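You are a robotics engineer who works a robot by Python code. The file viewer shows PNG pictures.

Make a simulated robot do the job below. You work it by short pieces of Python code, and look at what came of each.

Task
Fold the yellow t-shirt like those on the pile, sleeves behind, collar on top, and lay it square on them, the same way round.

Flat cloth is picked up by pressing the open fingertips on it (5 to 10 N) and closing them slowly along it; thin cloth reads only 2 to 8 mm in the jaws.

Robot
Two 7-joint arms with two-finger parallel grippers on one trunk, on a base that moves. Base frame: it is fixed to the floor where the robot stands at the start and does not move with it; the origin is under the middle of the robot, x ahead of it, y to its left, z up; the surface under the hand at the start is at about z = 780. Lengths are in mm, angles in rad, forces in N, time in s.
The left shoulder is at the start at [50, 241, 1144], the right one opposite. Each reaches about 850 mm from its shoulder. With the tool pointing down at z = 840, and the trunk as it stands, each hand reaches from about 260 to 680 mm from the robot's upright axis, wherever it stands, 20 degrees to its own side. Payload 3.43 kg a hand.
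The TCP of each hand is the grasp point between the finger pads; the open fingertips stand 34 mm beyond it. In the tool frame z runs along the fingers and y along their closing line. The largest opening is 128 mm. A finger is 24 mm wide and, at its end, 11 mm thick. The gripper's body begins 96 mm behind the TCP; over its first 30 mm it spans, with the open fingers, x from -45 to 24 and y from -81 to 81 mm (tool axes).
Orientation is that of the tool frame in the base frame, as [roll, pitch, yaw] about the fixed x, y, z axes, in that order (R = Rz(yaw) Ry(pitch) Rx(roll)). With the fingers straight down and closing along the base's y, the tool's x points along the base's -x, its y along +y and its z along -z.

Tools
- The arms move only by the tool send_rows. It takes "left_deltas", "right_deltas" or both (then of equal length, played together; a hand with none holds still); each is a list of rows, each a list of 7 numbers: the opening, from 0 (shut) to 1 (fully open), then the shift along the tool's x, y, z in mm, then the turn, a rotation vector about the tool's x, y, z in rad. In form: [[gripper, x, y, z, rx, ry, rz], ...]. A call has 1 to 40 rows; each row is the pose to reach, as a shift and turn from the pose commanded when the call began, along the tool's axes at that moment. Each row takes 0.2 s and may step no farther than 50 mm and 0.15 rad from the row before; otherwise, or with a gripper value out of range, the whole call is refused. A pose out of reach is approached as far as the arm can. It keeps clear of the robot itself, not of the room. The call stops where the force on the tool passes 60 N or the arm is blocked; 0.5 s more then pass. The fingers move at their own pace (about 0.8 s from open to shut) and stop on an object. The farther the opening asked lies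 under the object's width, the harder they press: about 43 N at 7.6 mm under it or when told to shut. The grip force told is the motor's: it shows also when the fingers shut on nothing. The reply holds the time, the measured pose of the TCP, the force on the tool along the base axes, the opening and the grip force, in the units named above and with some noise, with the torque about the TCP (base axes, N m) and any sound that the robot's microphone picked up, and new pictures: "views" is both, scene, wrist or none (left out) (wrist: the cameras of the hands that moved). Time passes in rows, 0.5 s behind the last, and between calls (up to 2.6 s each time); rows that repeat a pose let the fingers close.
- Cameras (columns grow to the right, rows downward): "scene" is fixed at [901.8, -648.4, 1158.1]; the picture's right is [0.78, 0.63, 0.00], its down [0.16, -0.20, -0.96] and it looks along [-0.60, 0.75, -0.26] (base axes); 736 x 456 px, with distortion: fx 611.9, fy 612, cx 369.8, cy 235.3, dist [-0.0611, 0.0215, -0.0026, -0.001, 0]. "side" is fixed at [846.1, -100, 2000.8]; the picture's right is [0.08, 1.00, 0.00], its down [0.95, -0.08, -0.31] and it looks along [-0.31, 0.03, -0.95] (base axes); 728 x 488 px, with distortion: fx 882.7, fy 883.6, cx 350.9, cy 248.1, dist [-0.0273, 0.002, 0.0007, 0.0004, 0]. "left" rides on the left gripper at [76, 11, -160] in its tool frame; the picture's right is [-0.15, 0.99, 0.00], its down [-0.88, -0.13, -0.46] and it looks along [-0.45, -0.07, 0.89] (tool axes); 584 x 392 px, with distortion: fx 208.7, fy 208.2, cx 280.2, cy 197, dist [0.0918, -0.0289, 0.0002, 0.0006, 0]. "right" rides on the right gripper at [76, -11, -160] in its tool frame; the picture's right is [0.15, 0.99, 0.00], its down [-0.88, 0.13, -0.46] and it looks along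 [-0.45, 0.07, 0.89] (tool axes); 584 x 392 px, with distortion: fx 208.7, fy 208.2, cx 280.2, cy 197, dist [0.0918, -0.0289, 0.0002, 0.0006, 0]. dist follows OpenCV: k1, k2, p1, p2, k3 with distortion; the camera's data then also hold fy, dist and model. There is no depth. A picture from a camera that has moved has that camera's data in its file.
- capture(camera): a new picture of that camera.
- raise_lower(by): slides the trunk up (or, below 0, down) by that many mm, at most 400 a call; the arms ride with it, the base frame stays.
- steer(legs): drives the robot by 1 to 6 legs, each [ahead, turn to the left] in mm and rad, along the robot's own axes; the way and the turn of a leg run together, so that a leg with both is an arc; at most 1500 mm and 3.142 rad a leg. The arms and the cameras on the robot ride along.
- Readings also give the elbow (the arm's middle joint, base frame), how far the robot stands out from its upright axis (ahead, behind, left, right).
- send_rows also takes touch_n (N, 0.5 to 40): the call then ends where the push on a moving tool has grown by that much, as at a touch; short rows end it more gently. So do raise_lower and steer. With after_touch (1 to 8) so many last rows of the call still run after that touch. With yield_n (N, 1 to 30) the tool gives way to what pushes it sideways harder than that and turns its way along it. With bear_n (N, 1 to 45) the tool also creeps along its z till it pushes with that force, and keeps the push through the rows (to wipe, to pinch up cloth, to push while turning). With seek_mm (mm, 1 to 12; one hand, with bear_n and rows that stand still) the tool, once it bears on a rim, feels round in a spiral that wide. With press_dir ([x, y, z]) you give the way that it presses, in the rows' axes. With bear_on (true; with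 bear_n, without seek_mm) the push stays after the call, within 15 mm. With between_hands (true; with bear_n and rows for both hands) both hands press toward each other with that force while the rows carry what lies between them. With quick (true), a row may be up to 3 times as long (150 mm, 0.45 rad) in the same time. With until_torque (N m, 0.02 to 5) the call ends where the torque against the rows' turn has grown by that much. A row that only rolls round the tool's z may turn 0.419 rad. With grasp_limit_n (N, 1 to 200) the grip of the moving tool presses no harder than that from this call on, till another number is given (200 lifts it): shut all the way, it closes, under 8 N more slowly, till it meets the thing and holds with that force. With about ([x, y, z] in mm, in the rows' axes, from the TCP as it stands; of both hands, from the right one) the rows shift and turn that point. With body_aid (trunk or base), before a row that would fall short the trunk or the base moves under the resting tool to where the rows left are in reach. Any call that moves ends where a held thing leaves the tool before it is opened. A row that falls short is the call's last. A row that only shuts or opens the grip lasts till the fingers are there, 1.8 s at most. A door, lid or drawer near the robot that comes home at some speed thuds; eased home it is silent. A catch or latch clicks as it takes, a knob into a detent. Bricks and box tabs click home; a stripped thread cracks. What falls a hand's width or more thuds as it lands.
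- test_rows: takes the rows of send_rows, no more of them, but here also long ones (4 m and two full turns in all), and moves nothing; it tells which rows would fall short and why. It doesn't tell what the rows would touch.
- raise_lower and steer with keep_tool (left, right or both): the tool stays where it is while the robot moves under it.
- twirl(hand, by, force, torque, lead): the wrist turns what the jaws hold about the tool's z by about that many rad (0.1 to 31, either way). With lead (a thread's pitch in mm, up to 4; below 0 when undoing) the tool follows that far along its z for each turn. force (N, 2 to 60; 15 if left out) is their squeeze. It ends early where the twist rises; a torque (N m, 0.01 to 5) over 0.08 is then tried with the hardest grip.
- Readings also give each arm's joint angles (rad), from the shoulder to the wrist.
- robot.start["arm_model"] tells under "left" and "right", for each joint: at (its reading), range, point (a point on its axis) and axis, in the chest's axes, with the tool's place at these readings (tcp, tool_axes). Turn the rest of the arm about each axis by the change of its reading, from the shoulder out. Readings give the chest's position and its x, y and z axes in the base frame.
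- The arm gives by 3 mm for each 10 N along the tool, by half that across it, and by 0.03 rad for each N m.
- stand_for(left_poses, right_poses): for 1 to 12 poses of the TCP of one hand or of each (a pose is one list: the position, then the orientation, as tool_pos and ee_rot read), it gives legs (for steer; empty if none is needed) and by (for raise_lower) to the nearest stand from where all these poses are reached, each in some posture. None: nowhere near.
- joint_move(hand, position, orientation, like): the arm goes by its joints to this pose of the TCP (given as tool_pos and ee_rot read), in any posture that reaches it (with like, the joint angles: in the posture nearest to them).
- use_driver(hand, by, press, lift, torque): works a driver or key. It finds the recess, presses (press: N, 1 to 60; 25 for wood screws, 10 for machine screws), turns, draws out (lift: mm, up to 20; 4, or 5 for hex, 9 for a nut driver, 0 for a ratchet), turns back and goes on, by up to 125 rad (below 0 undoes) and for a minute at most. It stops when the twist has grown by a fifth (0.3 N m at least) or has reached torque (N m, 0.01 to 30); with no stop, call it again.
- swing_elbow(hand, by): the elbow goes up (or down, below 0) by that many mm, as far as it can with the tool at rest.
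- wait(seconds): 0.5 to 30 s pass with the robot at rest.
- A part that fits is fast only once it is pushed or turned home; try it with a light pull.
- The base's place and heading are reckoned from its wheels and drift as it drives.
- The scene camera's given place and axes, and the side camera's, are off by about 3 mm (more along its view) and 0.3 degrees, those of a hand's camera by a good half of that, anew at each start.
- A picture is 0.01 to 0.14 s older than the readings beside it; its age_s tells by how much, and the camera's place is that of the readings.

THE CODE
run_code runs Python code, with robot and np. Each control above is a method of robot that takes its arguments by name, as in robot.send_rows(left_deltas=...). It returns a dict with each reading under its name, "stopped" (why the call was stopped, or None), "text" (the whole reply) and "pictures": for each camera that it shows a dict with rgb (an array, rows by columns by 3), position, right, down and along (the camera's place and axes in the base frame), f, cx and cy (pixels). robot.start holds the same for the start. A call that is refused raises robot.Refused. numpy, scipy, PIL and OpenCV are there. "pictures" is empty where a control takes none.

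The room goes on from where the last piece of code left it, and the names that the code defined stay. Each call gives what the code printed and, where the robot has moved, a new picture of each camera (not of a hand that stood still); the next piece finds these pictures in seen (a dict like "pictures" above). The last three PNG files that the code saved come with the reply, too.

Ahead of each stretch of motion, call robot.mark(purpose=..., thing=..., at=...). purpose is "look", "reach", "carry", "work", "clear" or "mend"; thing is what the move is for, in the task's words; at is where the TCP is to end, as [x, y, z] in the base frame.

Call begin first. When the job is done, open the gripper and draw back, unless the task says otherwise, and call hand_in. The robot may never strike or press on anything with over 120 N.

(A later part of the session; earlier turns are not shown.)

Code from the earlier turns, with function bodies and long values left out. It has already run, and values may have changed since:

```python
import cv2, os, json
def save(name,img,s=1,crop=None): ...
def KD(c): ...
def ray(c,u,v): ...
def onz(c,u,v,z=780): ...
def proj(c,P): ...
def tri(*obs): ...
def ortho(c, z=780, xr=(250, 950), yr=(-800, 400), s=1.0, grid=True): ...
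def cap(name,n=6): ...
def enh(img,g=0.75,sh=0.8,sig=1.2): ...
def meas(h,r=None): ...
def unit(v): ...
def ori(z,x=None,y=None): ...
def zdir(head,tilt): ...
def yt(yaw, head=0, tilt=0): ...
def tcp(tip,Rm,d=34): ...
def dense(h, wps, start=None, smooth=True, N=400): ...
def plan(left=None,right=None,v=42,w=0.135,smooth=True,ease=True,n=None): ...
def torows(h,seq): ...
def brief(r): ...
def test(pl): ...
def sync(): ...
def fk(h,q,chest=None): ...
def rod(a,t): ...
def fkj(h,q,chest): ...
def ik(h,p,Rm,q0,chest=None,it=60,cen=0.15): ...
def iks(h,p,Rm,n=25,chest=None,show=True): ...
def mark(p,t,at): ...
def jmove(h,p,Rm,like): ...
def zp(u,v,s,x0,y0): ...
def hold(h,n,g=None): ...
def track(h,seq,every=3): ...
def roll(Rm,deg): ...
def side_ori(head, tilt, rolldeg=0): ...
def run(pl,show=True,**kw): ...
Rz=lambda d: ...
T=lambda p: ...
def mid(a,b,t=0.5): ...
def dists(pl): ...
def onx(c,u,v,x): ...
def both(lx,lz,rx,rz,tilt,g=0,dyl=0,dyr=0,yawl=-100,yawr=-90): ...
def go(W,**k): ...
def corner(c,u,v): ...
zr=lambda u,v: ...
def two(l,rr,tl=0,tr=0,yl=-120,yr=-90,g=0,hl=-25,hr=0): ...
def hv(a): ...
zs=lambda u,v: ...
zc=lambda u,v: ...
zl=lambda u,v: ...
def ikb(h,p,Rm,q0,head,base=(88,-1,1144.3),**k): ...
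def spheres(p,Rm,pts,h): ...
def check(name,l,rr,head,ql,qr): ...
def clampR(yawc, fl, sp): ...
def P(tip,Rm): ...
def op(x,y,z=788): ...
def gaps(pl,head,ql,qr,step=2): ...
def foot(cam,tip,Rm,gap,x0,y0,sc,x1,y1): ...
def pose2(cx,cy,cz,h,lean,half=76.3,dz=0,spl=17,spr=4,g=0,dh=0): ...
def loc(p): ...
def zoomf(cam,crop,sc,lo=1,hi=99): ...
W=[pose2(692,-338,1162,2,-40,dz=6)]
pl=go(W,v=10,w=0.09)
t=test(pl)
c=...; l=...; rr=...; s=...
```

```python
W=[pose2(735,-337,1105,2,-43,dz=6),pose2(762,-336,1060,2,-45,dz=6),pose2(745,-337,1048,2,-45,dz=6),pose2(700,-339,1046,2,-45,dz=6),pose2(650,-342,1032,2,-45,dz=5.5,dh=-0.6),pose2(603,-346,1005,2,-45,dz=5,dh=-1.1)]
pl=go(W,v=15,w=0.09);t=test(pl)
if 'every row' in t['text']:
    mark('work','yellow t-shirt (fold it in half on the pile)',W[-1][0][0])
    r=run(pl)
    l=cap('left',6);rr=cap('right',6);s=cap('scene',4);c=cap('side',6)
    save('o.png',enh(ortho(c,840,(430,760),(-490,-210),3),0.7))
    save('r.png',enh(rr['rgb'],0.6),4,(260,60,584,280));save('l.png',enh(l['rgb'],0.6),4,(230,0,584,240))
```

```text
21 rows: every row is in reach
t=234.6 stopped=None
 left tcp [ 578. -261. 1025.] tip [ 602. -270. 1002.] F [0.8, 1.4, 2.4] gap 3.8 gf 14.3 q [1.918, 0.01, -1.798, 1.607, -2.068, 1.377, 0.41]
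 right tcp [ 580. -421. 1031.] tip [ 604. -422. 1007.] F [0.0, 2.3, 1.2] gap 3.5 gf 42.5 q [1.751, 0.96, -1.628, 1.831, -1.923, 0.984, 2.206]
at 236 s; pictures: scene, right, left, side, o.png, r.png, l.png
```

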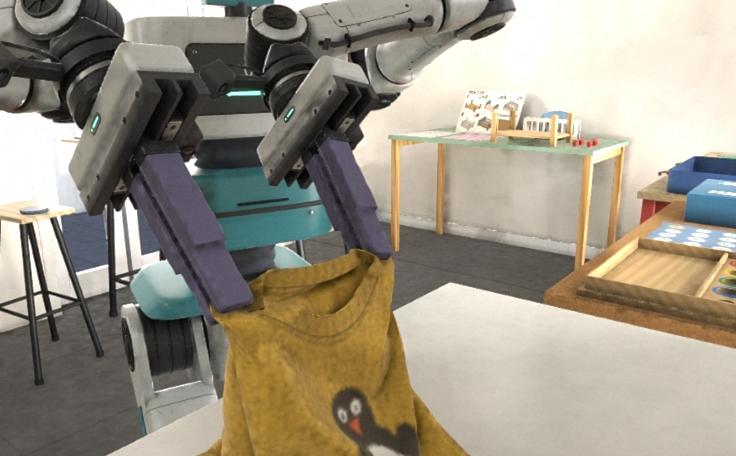

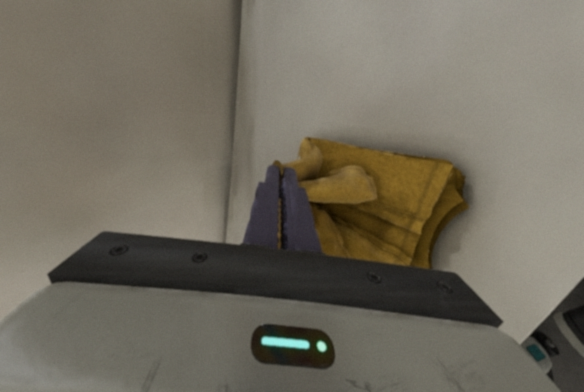

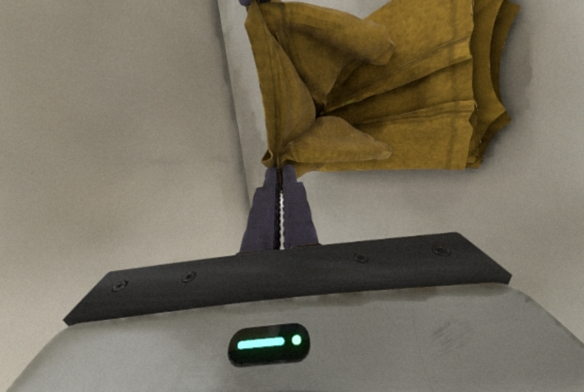

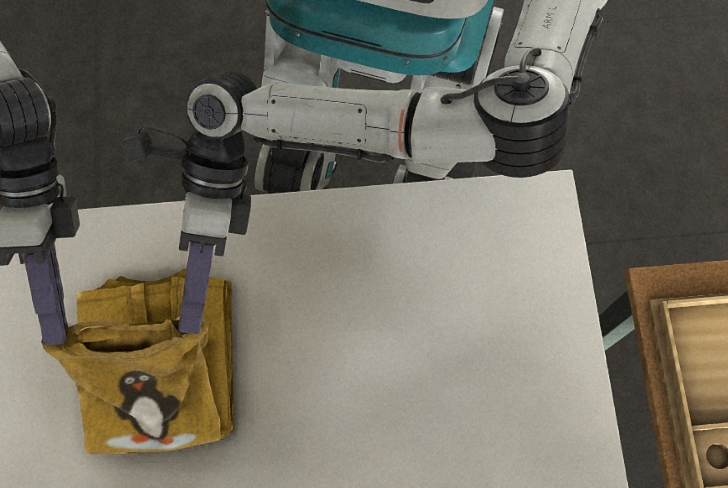

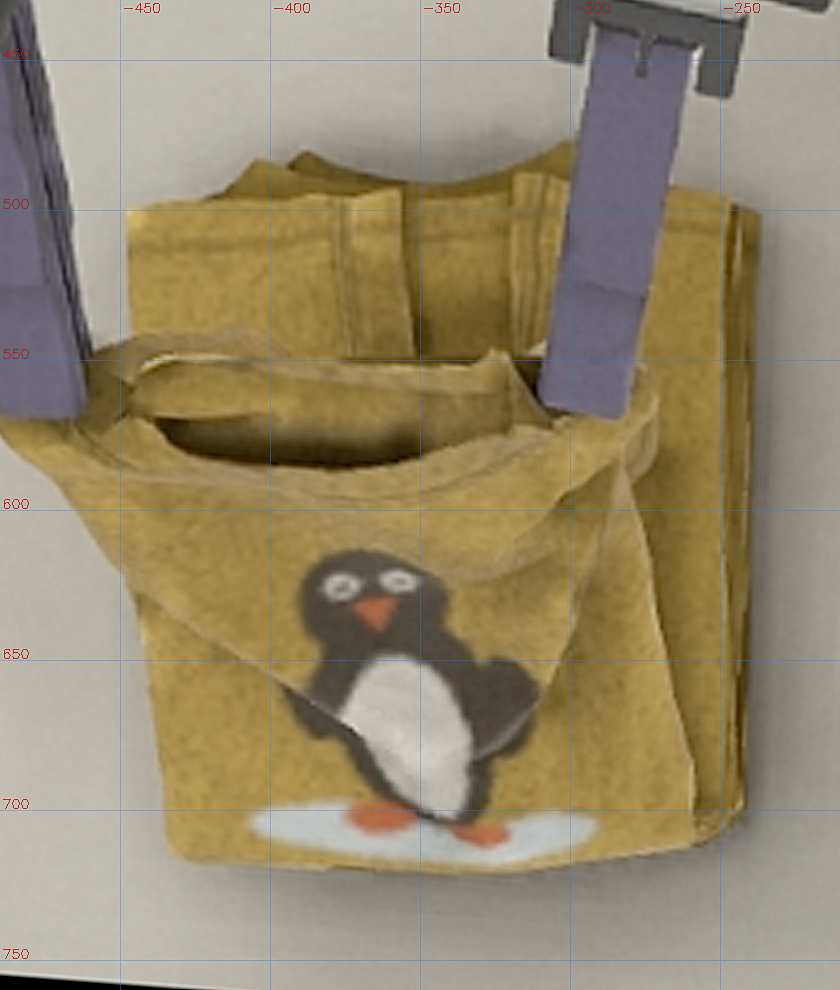

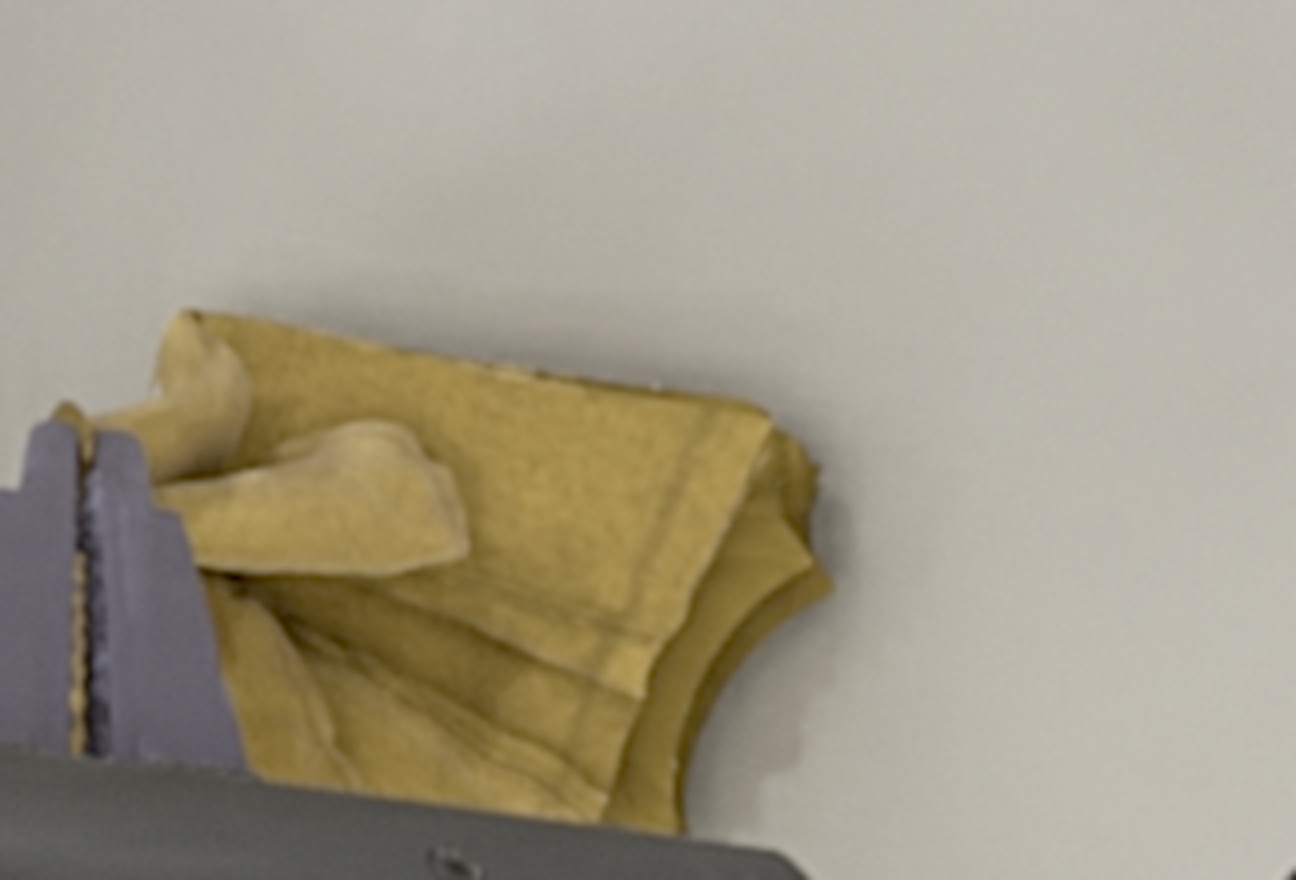

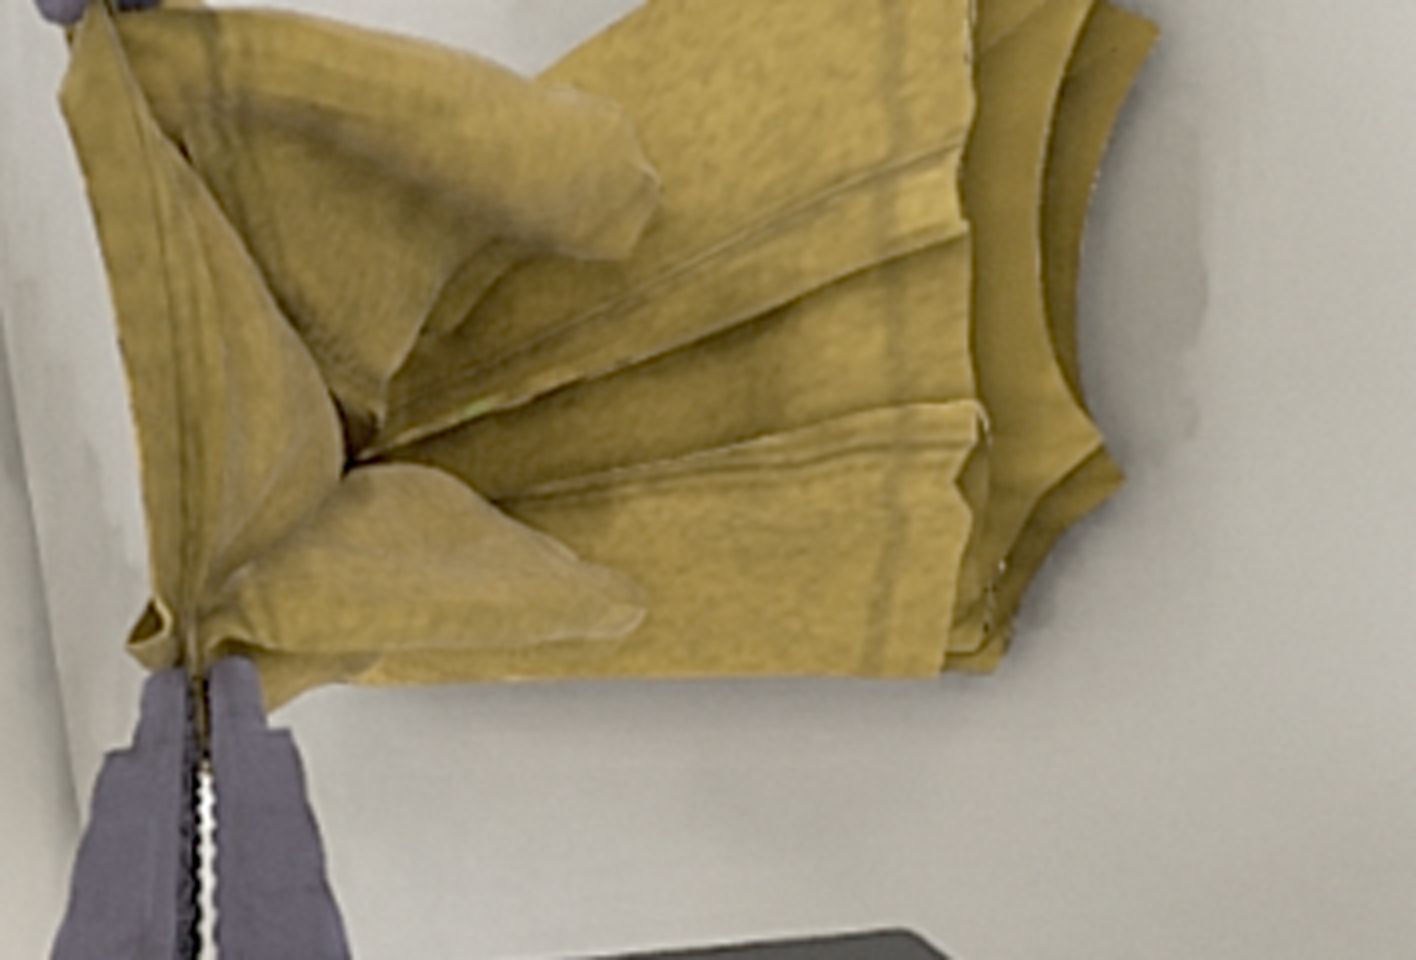

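```python
print('sleeve B tip',tri((l,*zp(622,258,4,230,0)),(rr,*zp(468,552,4,260,60))))
print('sleeve B tip2',tri((l,*zp(590,90,4,230,0)),(rr,*zp(385,422,4,260,60))))
print('sleeve A tip',[onz(l,*zp(645,612,4,230,0),z).round() for z in(860,880,900)])
print('flapR corner',tri((l,*zp(966,228,4,230,0)),(rr,*zp(645,695,4,260,60)),(c,*op(493,-357,840))))
print('flapL corner',tri((l,*zp(978,402,4,230,0)),(c,*op(488,-319,840))))
print('hem R',tri((rr,*zp(772,425,4,260,60)),(c,*op(500,-448,840))))
print('beak',tri((s,357,435),(c,*op(641,-365,840))))
save('s.png',enh(s['rgb'],0.7),4,(170,230,490,456));save('c.png',enh(c['rgb'],0.7),5,(30,250,250,470))
```

```text
sleeve B tip (array([ 562.5, -382.8,  840.7]), [5.8, 5.8])
sleeve B tip2 (array([ 583.5, -424.5,  856.2]), [10.9, 10.9])
sleeve A tip [array([ 554., -277.,  860.]), array([ 546., -278.,  880.]), array([ 539., -279.,  900.])]
flapR corner (array([ 491.6, -359.5,  835.2]), [1.3, 0.2, 1.4])
flapL corner (array([ 487. , -319.8,  836.8]), [0.1, 0.1])
hem R (array([ 496.8, -451.1,  829.7]), [0.1, 0.1])
beak (array([ 651.5, -351.2,  901.5]), [0.4, 0.4])
at 236 s; pictures: s.png, c.png
```

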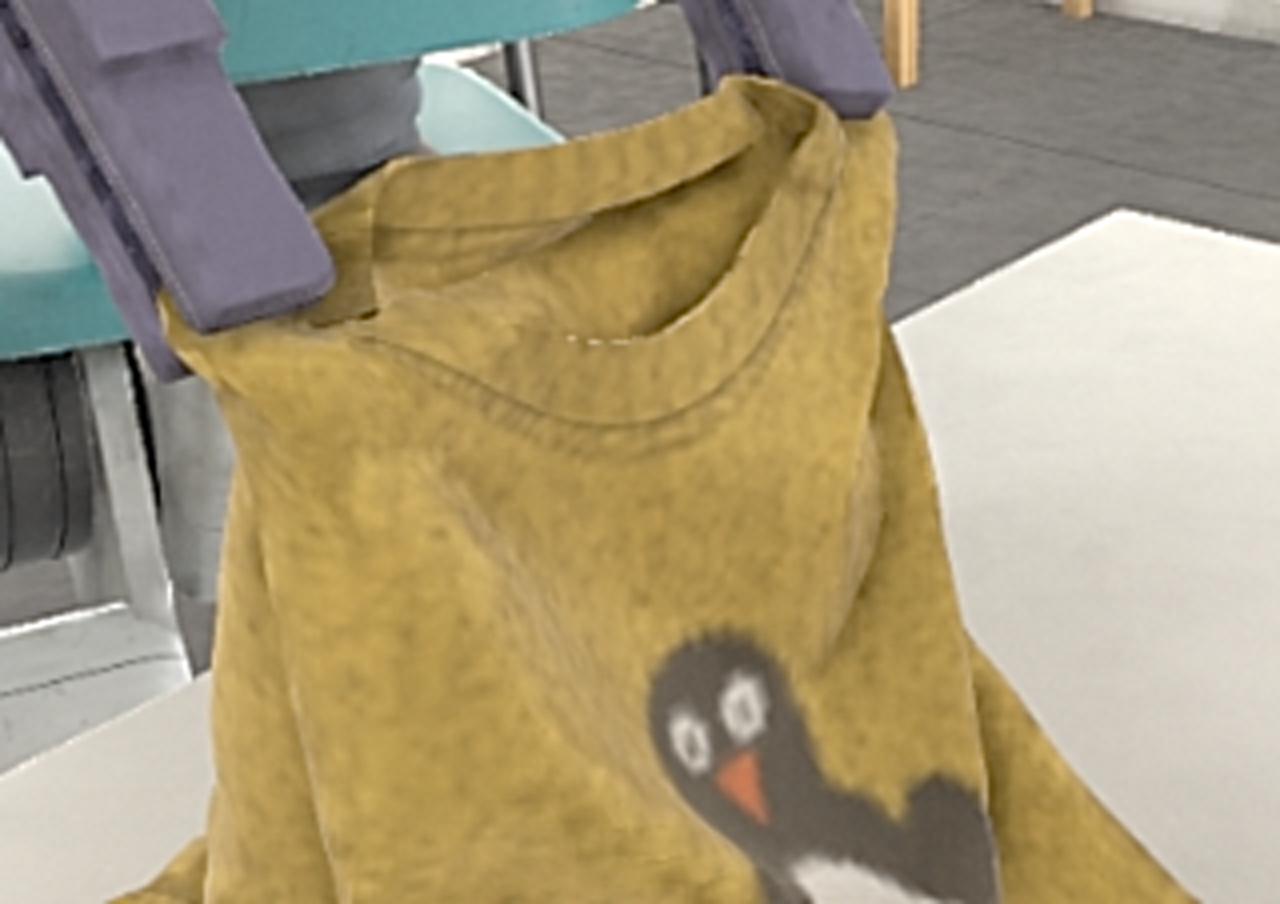

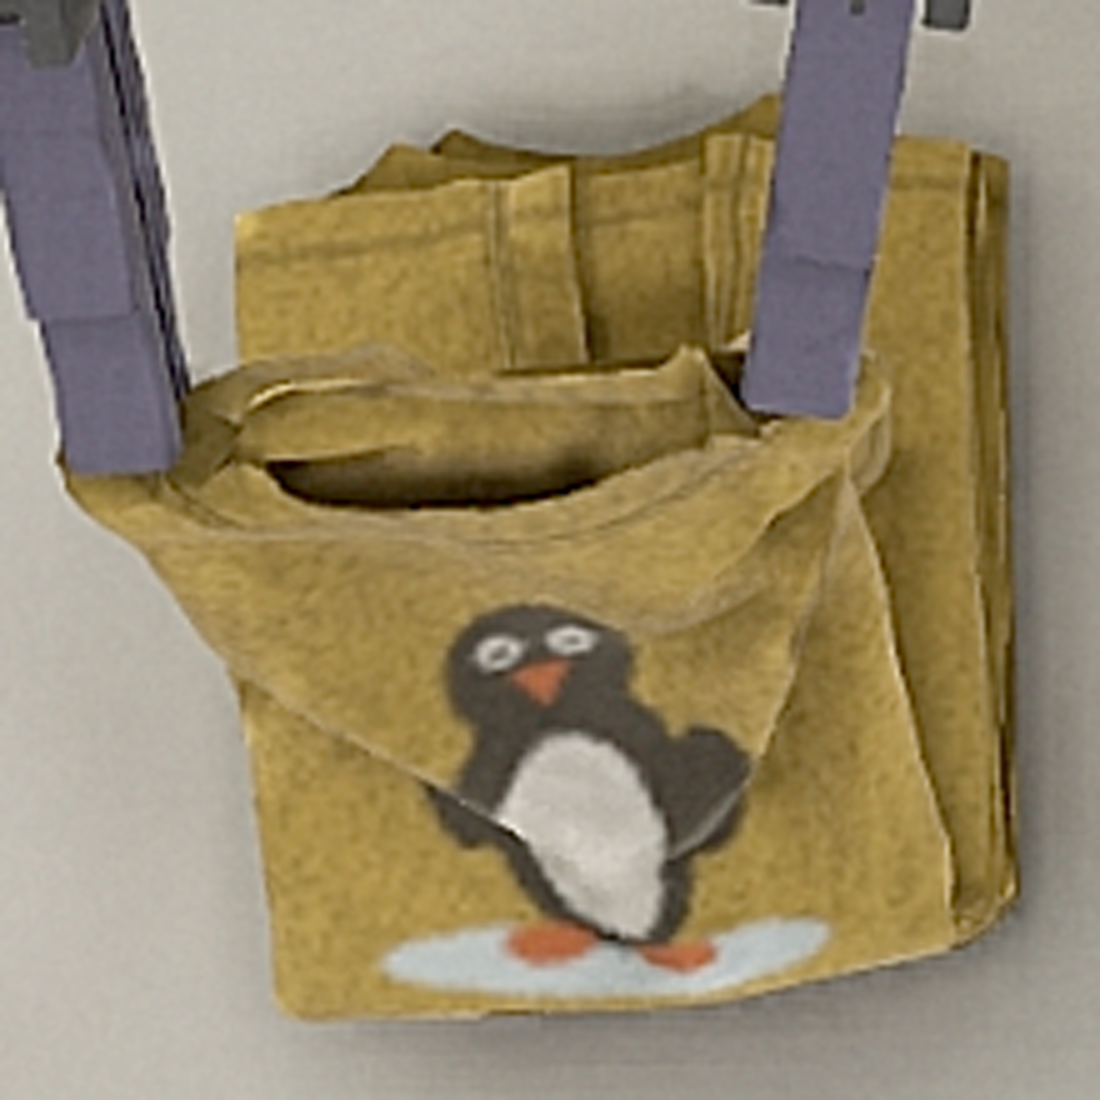

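```python
W=[pose2(652,-342,1031,2,-46,dz=5.5,dh=-0.6),pose2(722,-338,1050,2,-49,dz=6),pose2(797,-335,1044,2,-54,dz=6),pose2(828,-334,1000,2,-55,dz=6),pose2(833,-334,955,2,-55,dz=6)]
pl=go(W,v=20,w=0.09);t=test(pl)
ql=np.array(r['left_joint angles']);qr=np.array(r['right_joint angles']);gaps(pl,-20.8,ql,qr,4)
if 'every row' in t['text']:
    mark('mend','yellow t-shirt (shut the sleeves behind it)',W[-1][0][0])
    r=run(pl)
    l=cap('left',6);rr=cap('right',6);s=cap('scene',4);c=cap('side',6)
    save('c.png',enh(c['rgb'],0.7),4,(0,240,280,488))
    save('r.png',enh(rr['rgb'],0.6),4,(260,60,584,300));save('l.png',enh(l['rgb'],0.6),4,(230,0,584,240))
```

```text
17 rows: every row is in reach
0 gap 45 [ 2.   0.  -1.8  1.6 -2.   1.3  0.4] 0.0 [ 1.6  0.9 -1.4  1.8 -2.   1.1  2.2] 0.0
4 gap 45 [ 1.9  0.1 -1.8  1.4 -2.1  1.3  0.2] 0.0 [ 1.6  0.7 -1.4  1.5 -2.   1.1  2.1] 0.0
8 gap 45 [ 1.9  0.1 -1.8  1.2 -2.1  1.2  0. ] 0.0 [ 1.6  0.5 -1.4  1.2 -1.9  0.9  2. ] 0.0
12 gap 45 [ 1.8  0.1 -1.8  1.  -2.2  1.  -0. ] 0.0 [ 1.6  0.3 -1.5  0.8 -1.8  0.7  1.8] 0.0
16 gap 45 [ 1.6  0.  -1.9  1.  -2.3  0.9  0. ] 0.0 [ 1.5  0.2 -1.5  0.7 -1.8  0.6  1.8] 0.0
16 gap 45 [ 1.6  0.  -1.9  1.  -2.3  0.9  0. ] 0.0 [ 1.5  0.2 -1.5  0.7 -1.8  0.6  1.8] 0.0
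t=240.5 stopped=None
 left tcp [ 804. -249.  972.] tip [ 831. -258.  953.] F [1.0, 1.6, 3.9] gap 3.8 gf 14.5 q [1.665, 0.023, -1.932, 0.962, -2.299, 0.909, 0.044]
 right tcp [ 807. -409.  978.] tip [ 835. -410.  958.] F [-0.7, 1.6, 1.0] gap 3.5 gf 42.8 q [1.51, 0.248, -1.541, 0.698, -1.82, 0.586, 1.765]
at 241 s; pictures: scene, right, left, side, c.png, r.png, l.png
```

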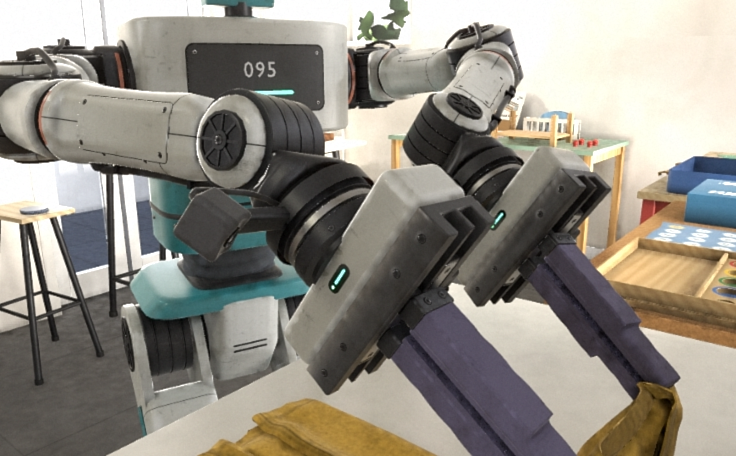

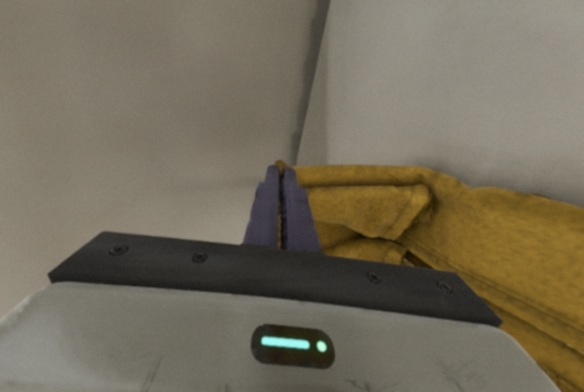

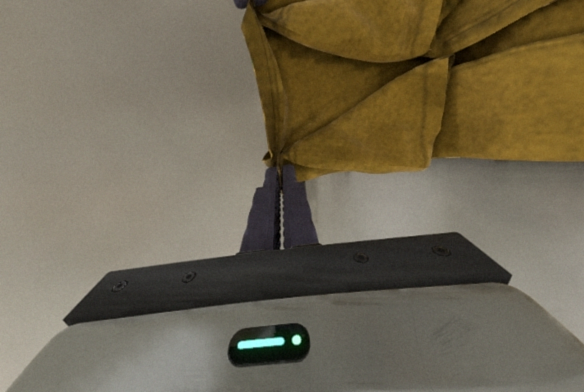

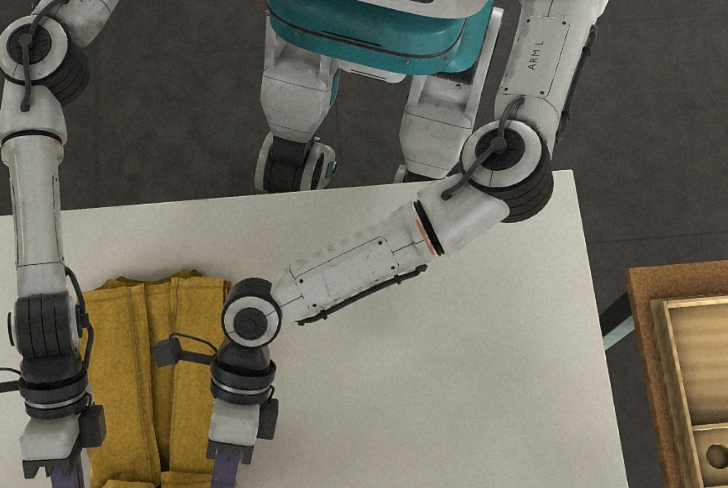

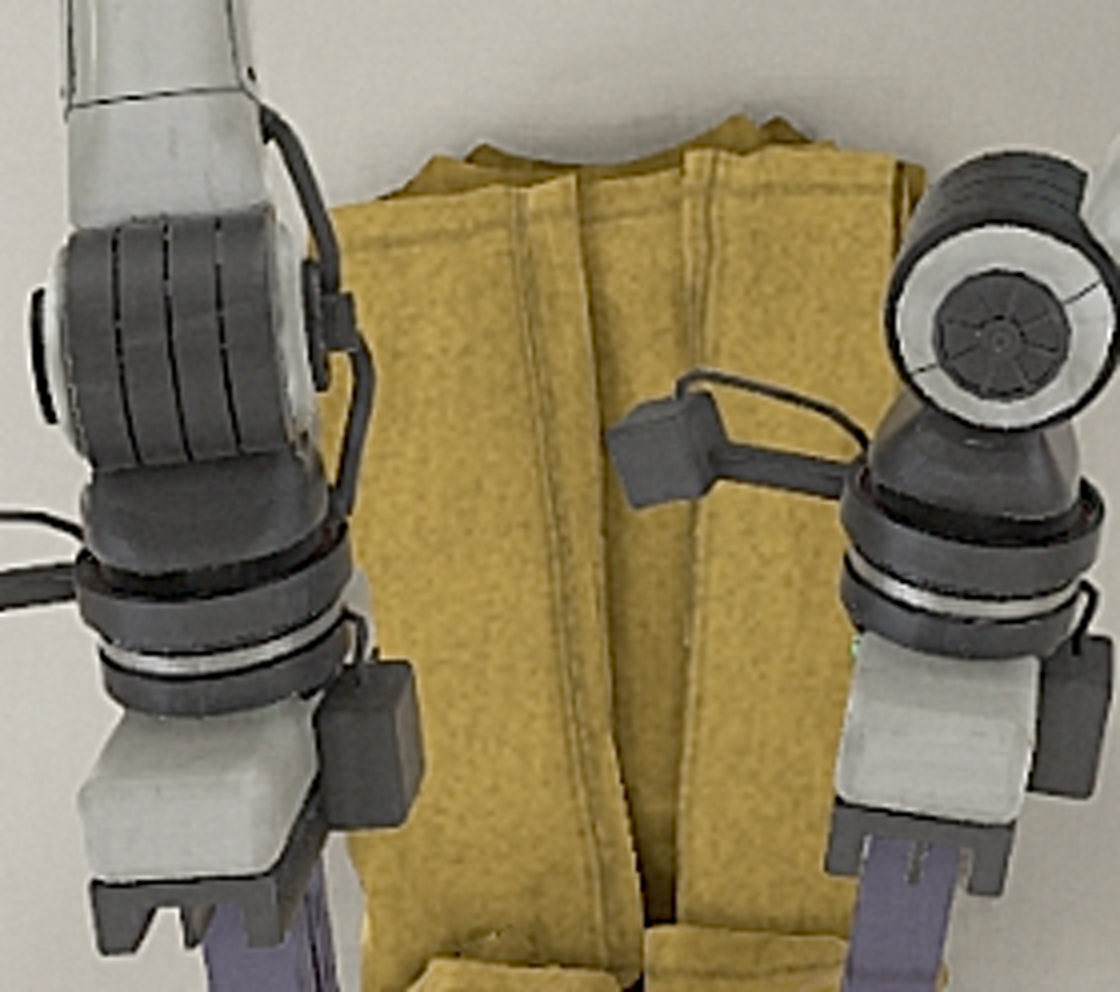

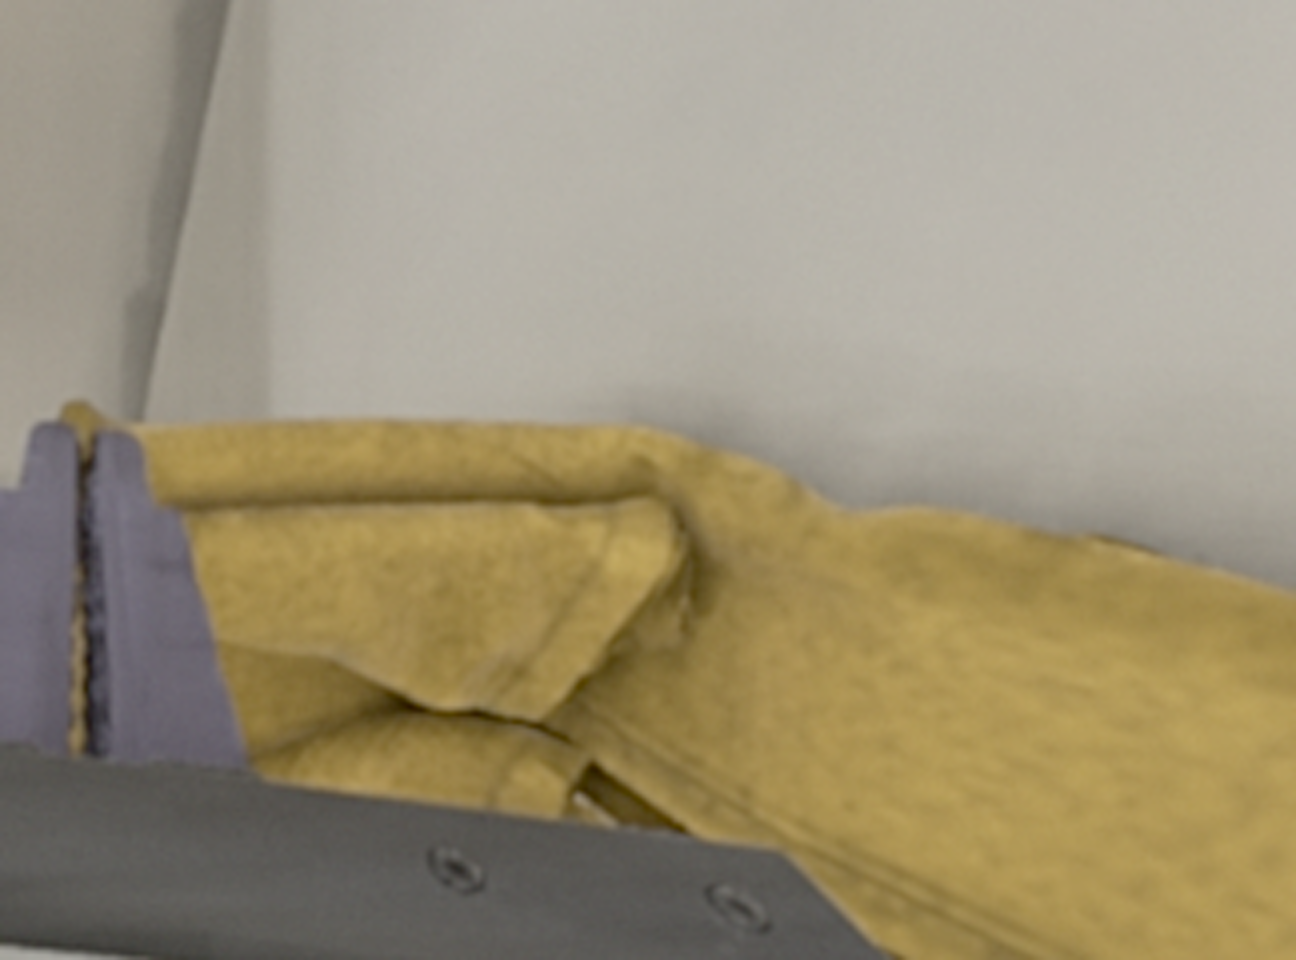

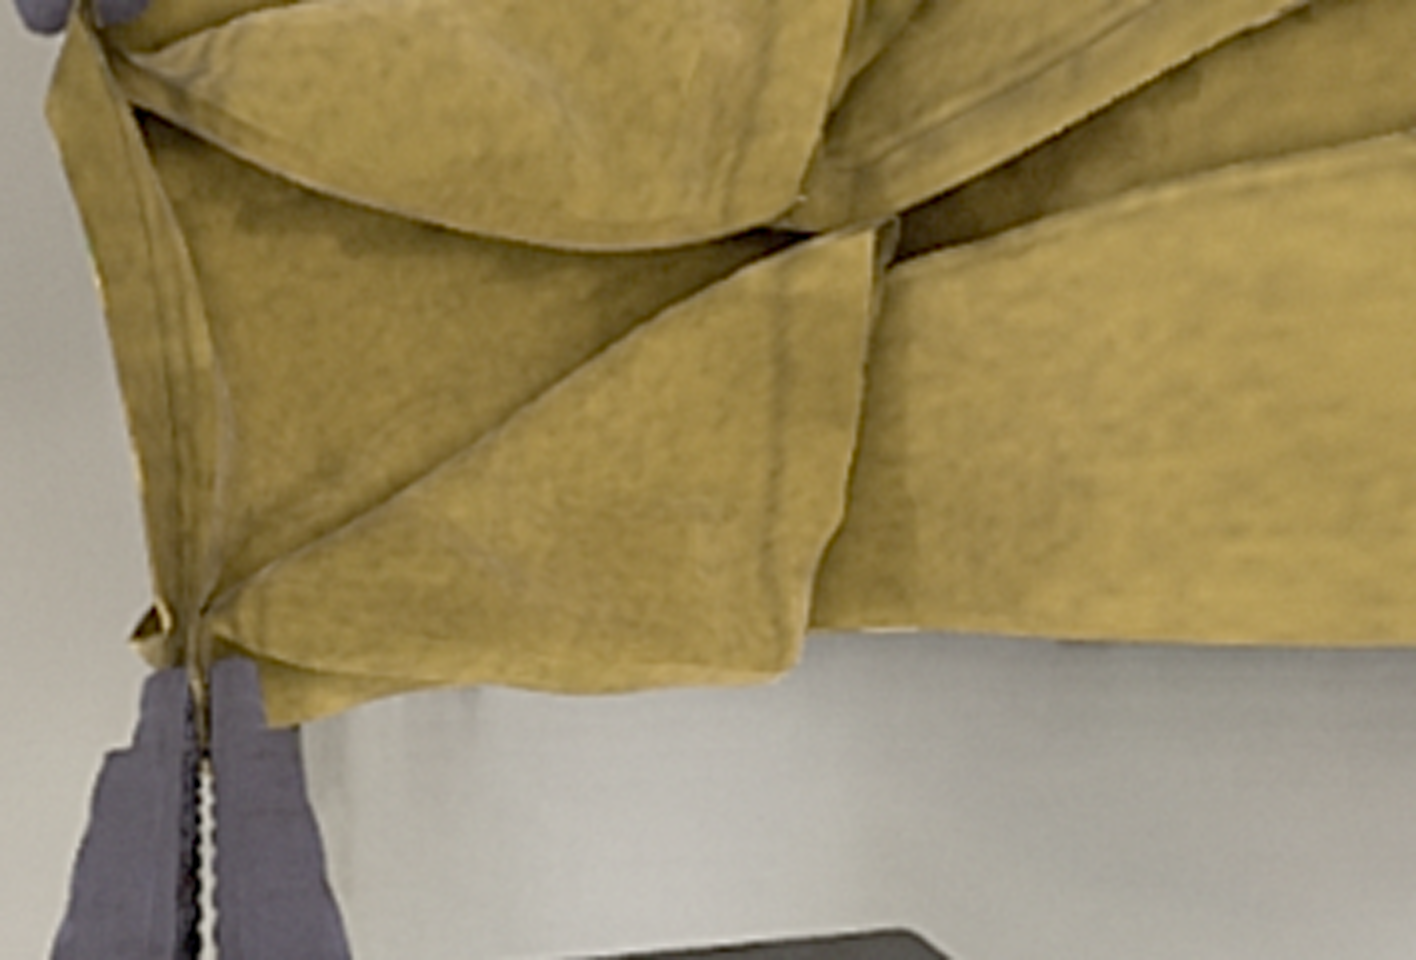

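```python
print('A inner',tri((l,*zp(872,232,4,230,0)),(c,*zp(648,928,4,0,240))))
print('A outer',tri((l,*zp(795,672,4,230,0)),(c,*zp(948,972,4,0,240))))
print('B inner',tri((l,*zp(803,205,4,230,0)),(rr,*zp(540,720,4,260,60)),(c,*zp(615,975,4,0,240))))
print('B outer',tri((rr,*zp(678,520,4,260,60)),(c,*zp(428,965,4,0,240))))
print('left edge',[onz(l,*zp(u,v,4,230,0),825).round() for u,v in((900,628),(1100,640),(1400,647))])
print('right edge',[onz(rr,*zp(u,v,4,260,60),825).round() for u,v in((650,430),(840,512),(1100,540),(1290,592))])
W=[pose2(785,-336,944,2,-54,dz=5,dh=-1),pose2(700,-341,936,2,-52,dz=3,dh=-1.8),pose2(620,-347,924,2,-49,dz=2,dh=-2.1),pose2(560,-351,902,2,-47,dz=1,dh=-2.3),pose2(525,-353,880,2,-45,dh=-2.3),pose2(510,-353,866,2,-45,dh=-2.3)]
pl=go(W,v=15,w=0.09);t=test(pl)
```

```text
A inner (array([ 746. , -337.4,  831.3]), [0.3, 0.3])
A outer (array([ 766.1, -244.3,  808.9]), [0.6, 0.6])
B inner (array([ 759.9, -349. ,  827.9]), [0.3, 0.2, 0.4])
B outer (array([ 753.2, -414.1,  815.8]), [2.9, 2.9])
left edge [array([ 740., -256.,  825.]), array([ 709., -252.,  825.]), array([ 675., -250.,  825.])]
right edge [array([ 768., -437.,  825.]), array([ 726., -432.,  825.]), array([ 690., -442.,  825.]), array([ 667., -443.,  825.])]
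24 rows: every row is in reach
at 241 s; pictures: scene, side
```

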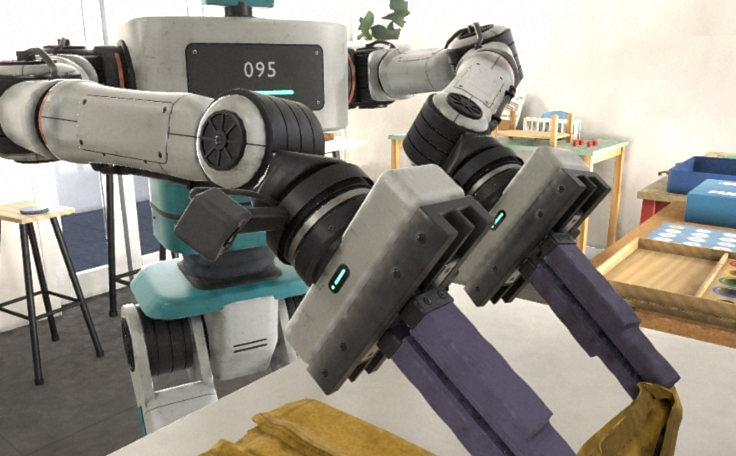

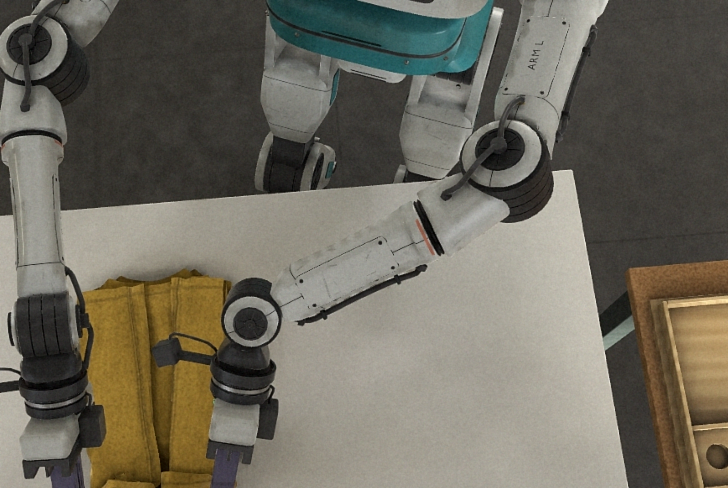

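```python
W=[pose2(785,-339,946,2,-54,dz=5,dh=-1),pose2(700,-348,938,2,-52,dz=3,dh=-1.8),pose2(620,-354,926,2,-49,dz=2,dh=-2.1),pose2(565,-355,906,2,-47,dz=1,dh=-2.3)]
pl=go(W,v=15,w=0.09)
mark('work','yellow t-shirt (fold it in half on the pile)',W[-1][0][0])
r=run(pl)
l=cap('left',6);rr=cap('right',6);s=cap('scene',4);c=cap('side',6)
save('o.png',enh(ortho(c,845,(430,790),(-490,-210),3),0.7))
save('r.png',enh(rr['rgb'],0.6),4,(200,20,520,280));save('l.png',enh(l['rgb'],0.6),4,(200,0,540,240))
```

```text
t=245.0 stopped=None
 left tcp [ 541. -269.  929.] tip [ 566. -278.  907.] F [1.6, 1.2, 1.6] gap 3.8 gf 14.6 q [1.719, -0.096, -1.897, 1.642, -2.3, 1.438, 0.607]
 right tcp [ 539. -430.  930.] tip [ 564. -431.  907.] F [-0.9, 2.1, 1.0] gap 3.5 gf 42.7 q [1.531, 1.108, -1.702, 1.988, -2.258, 0.789, 2.377]
at 245 s; pictures: scene, right, left, side, o.png, r.png, l.png
```

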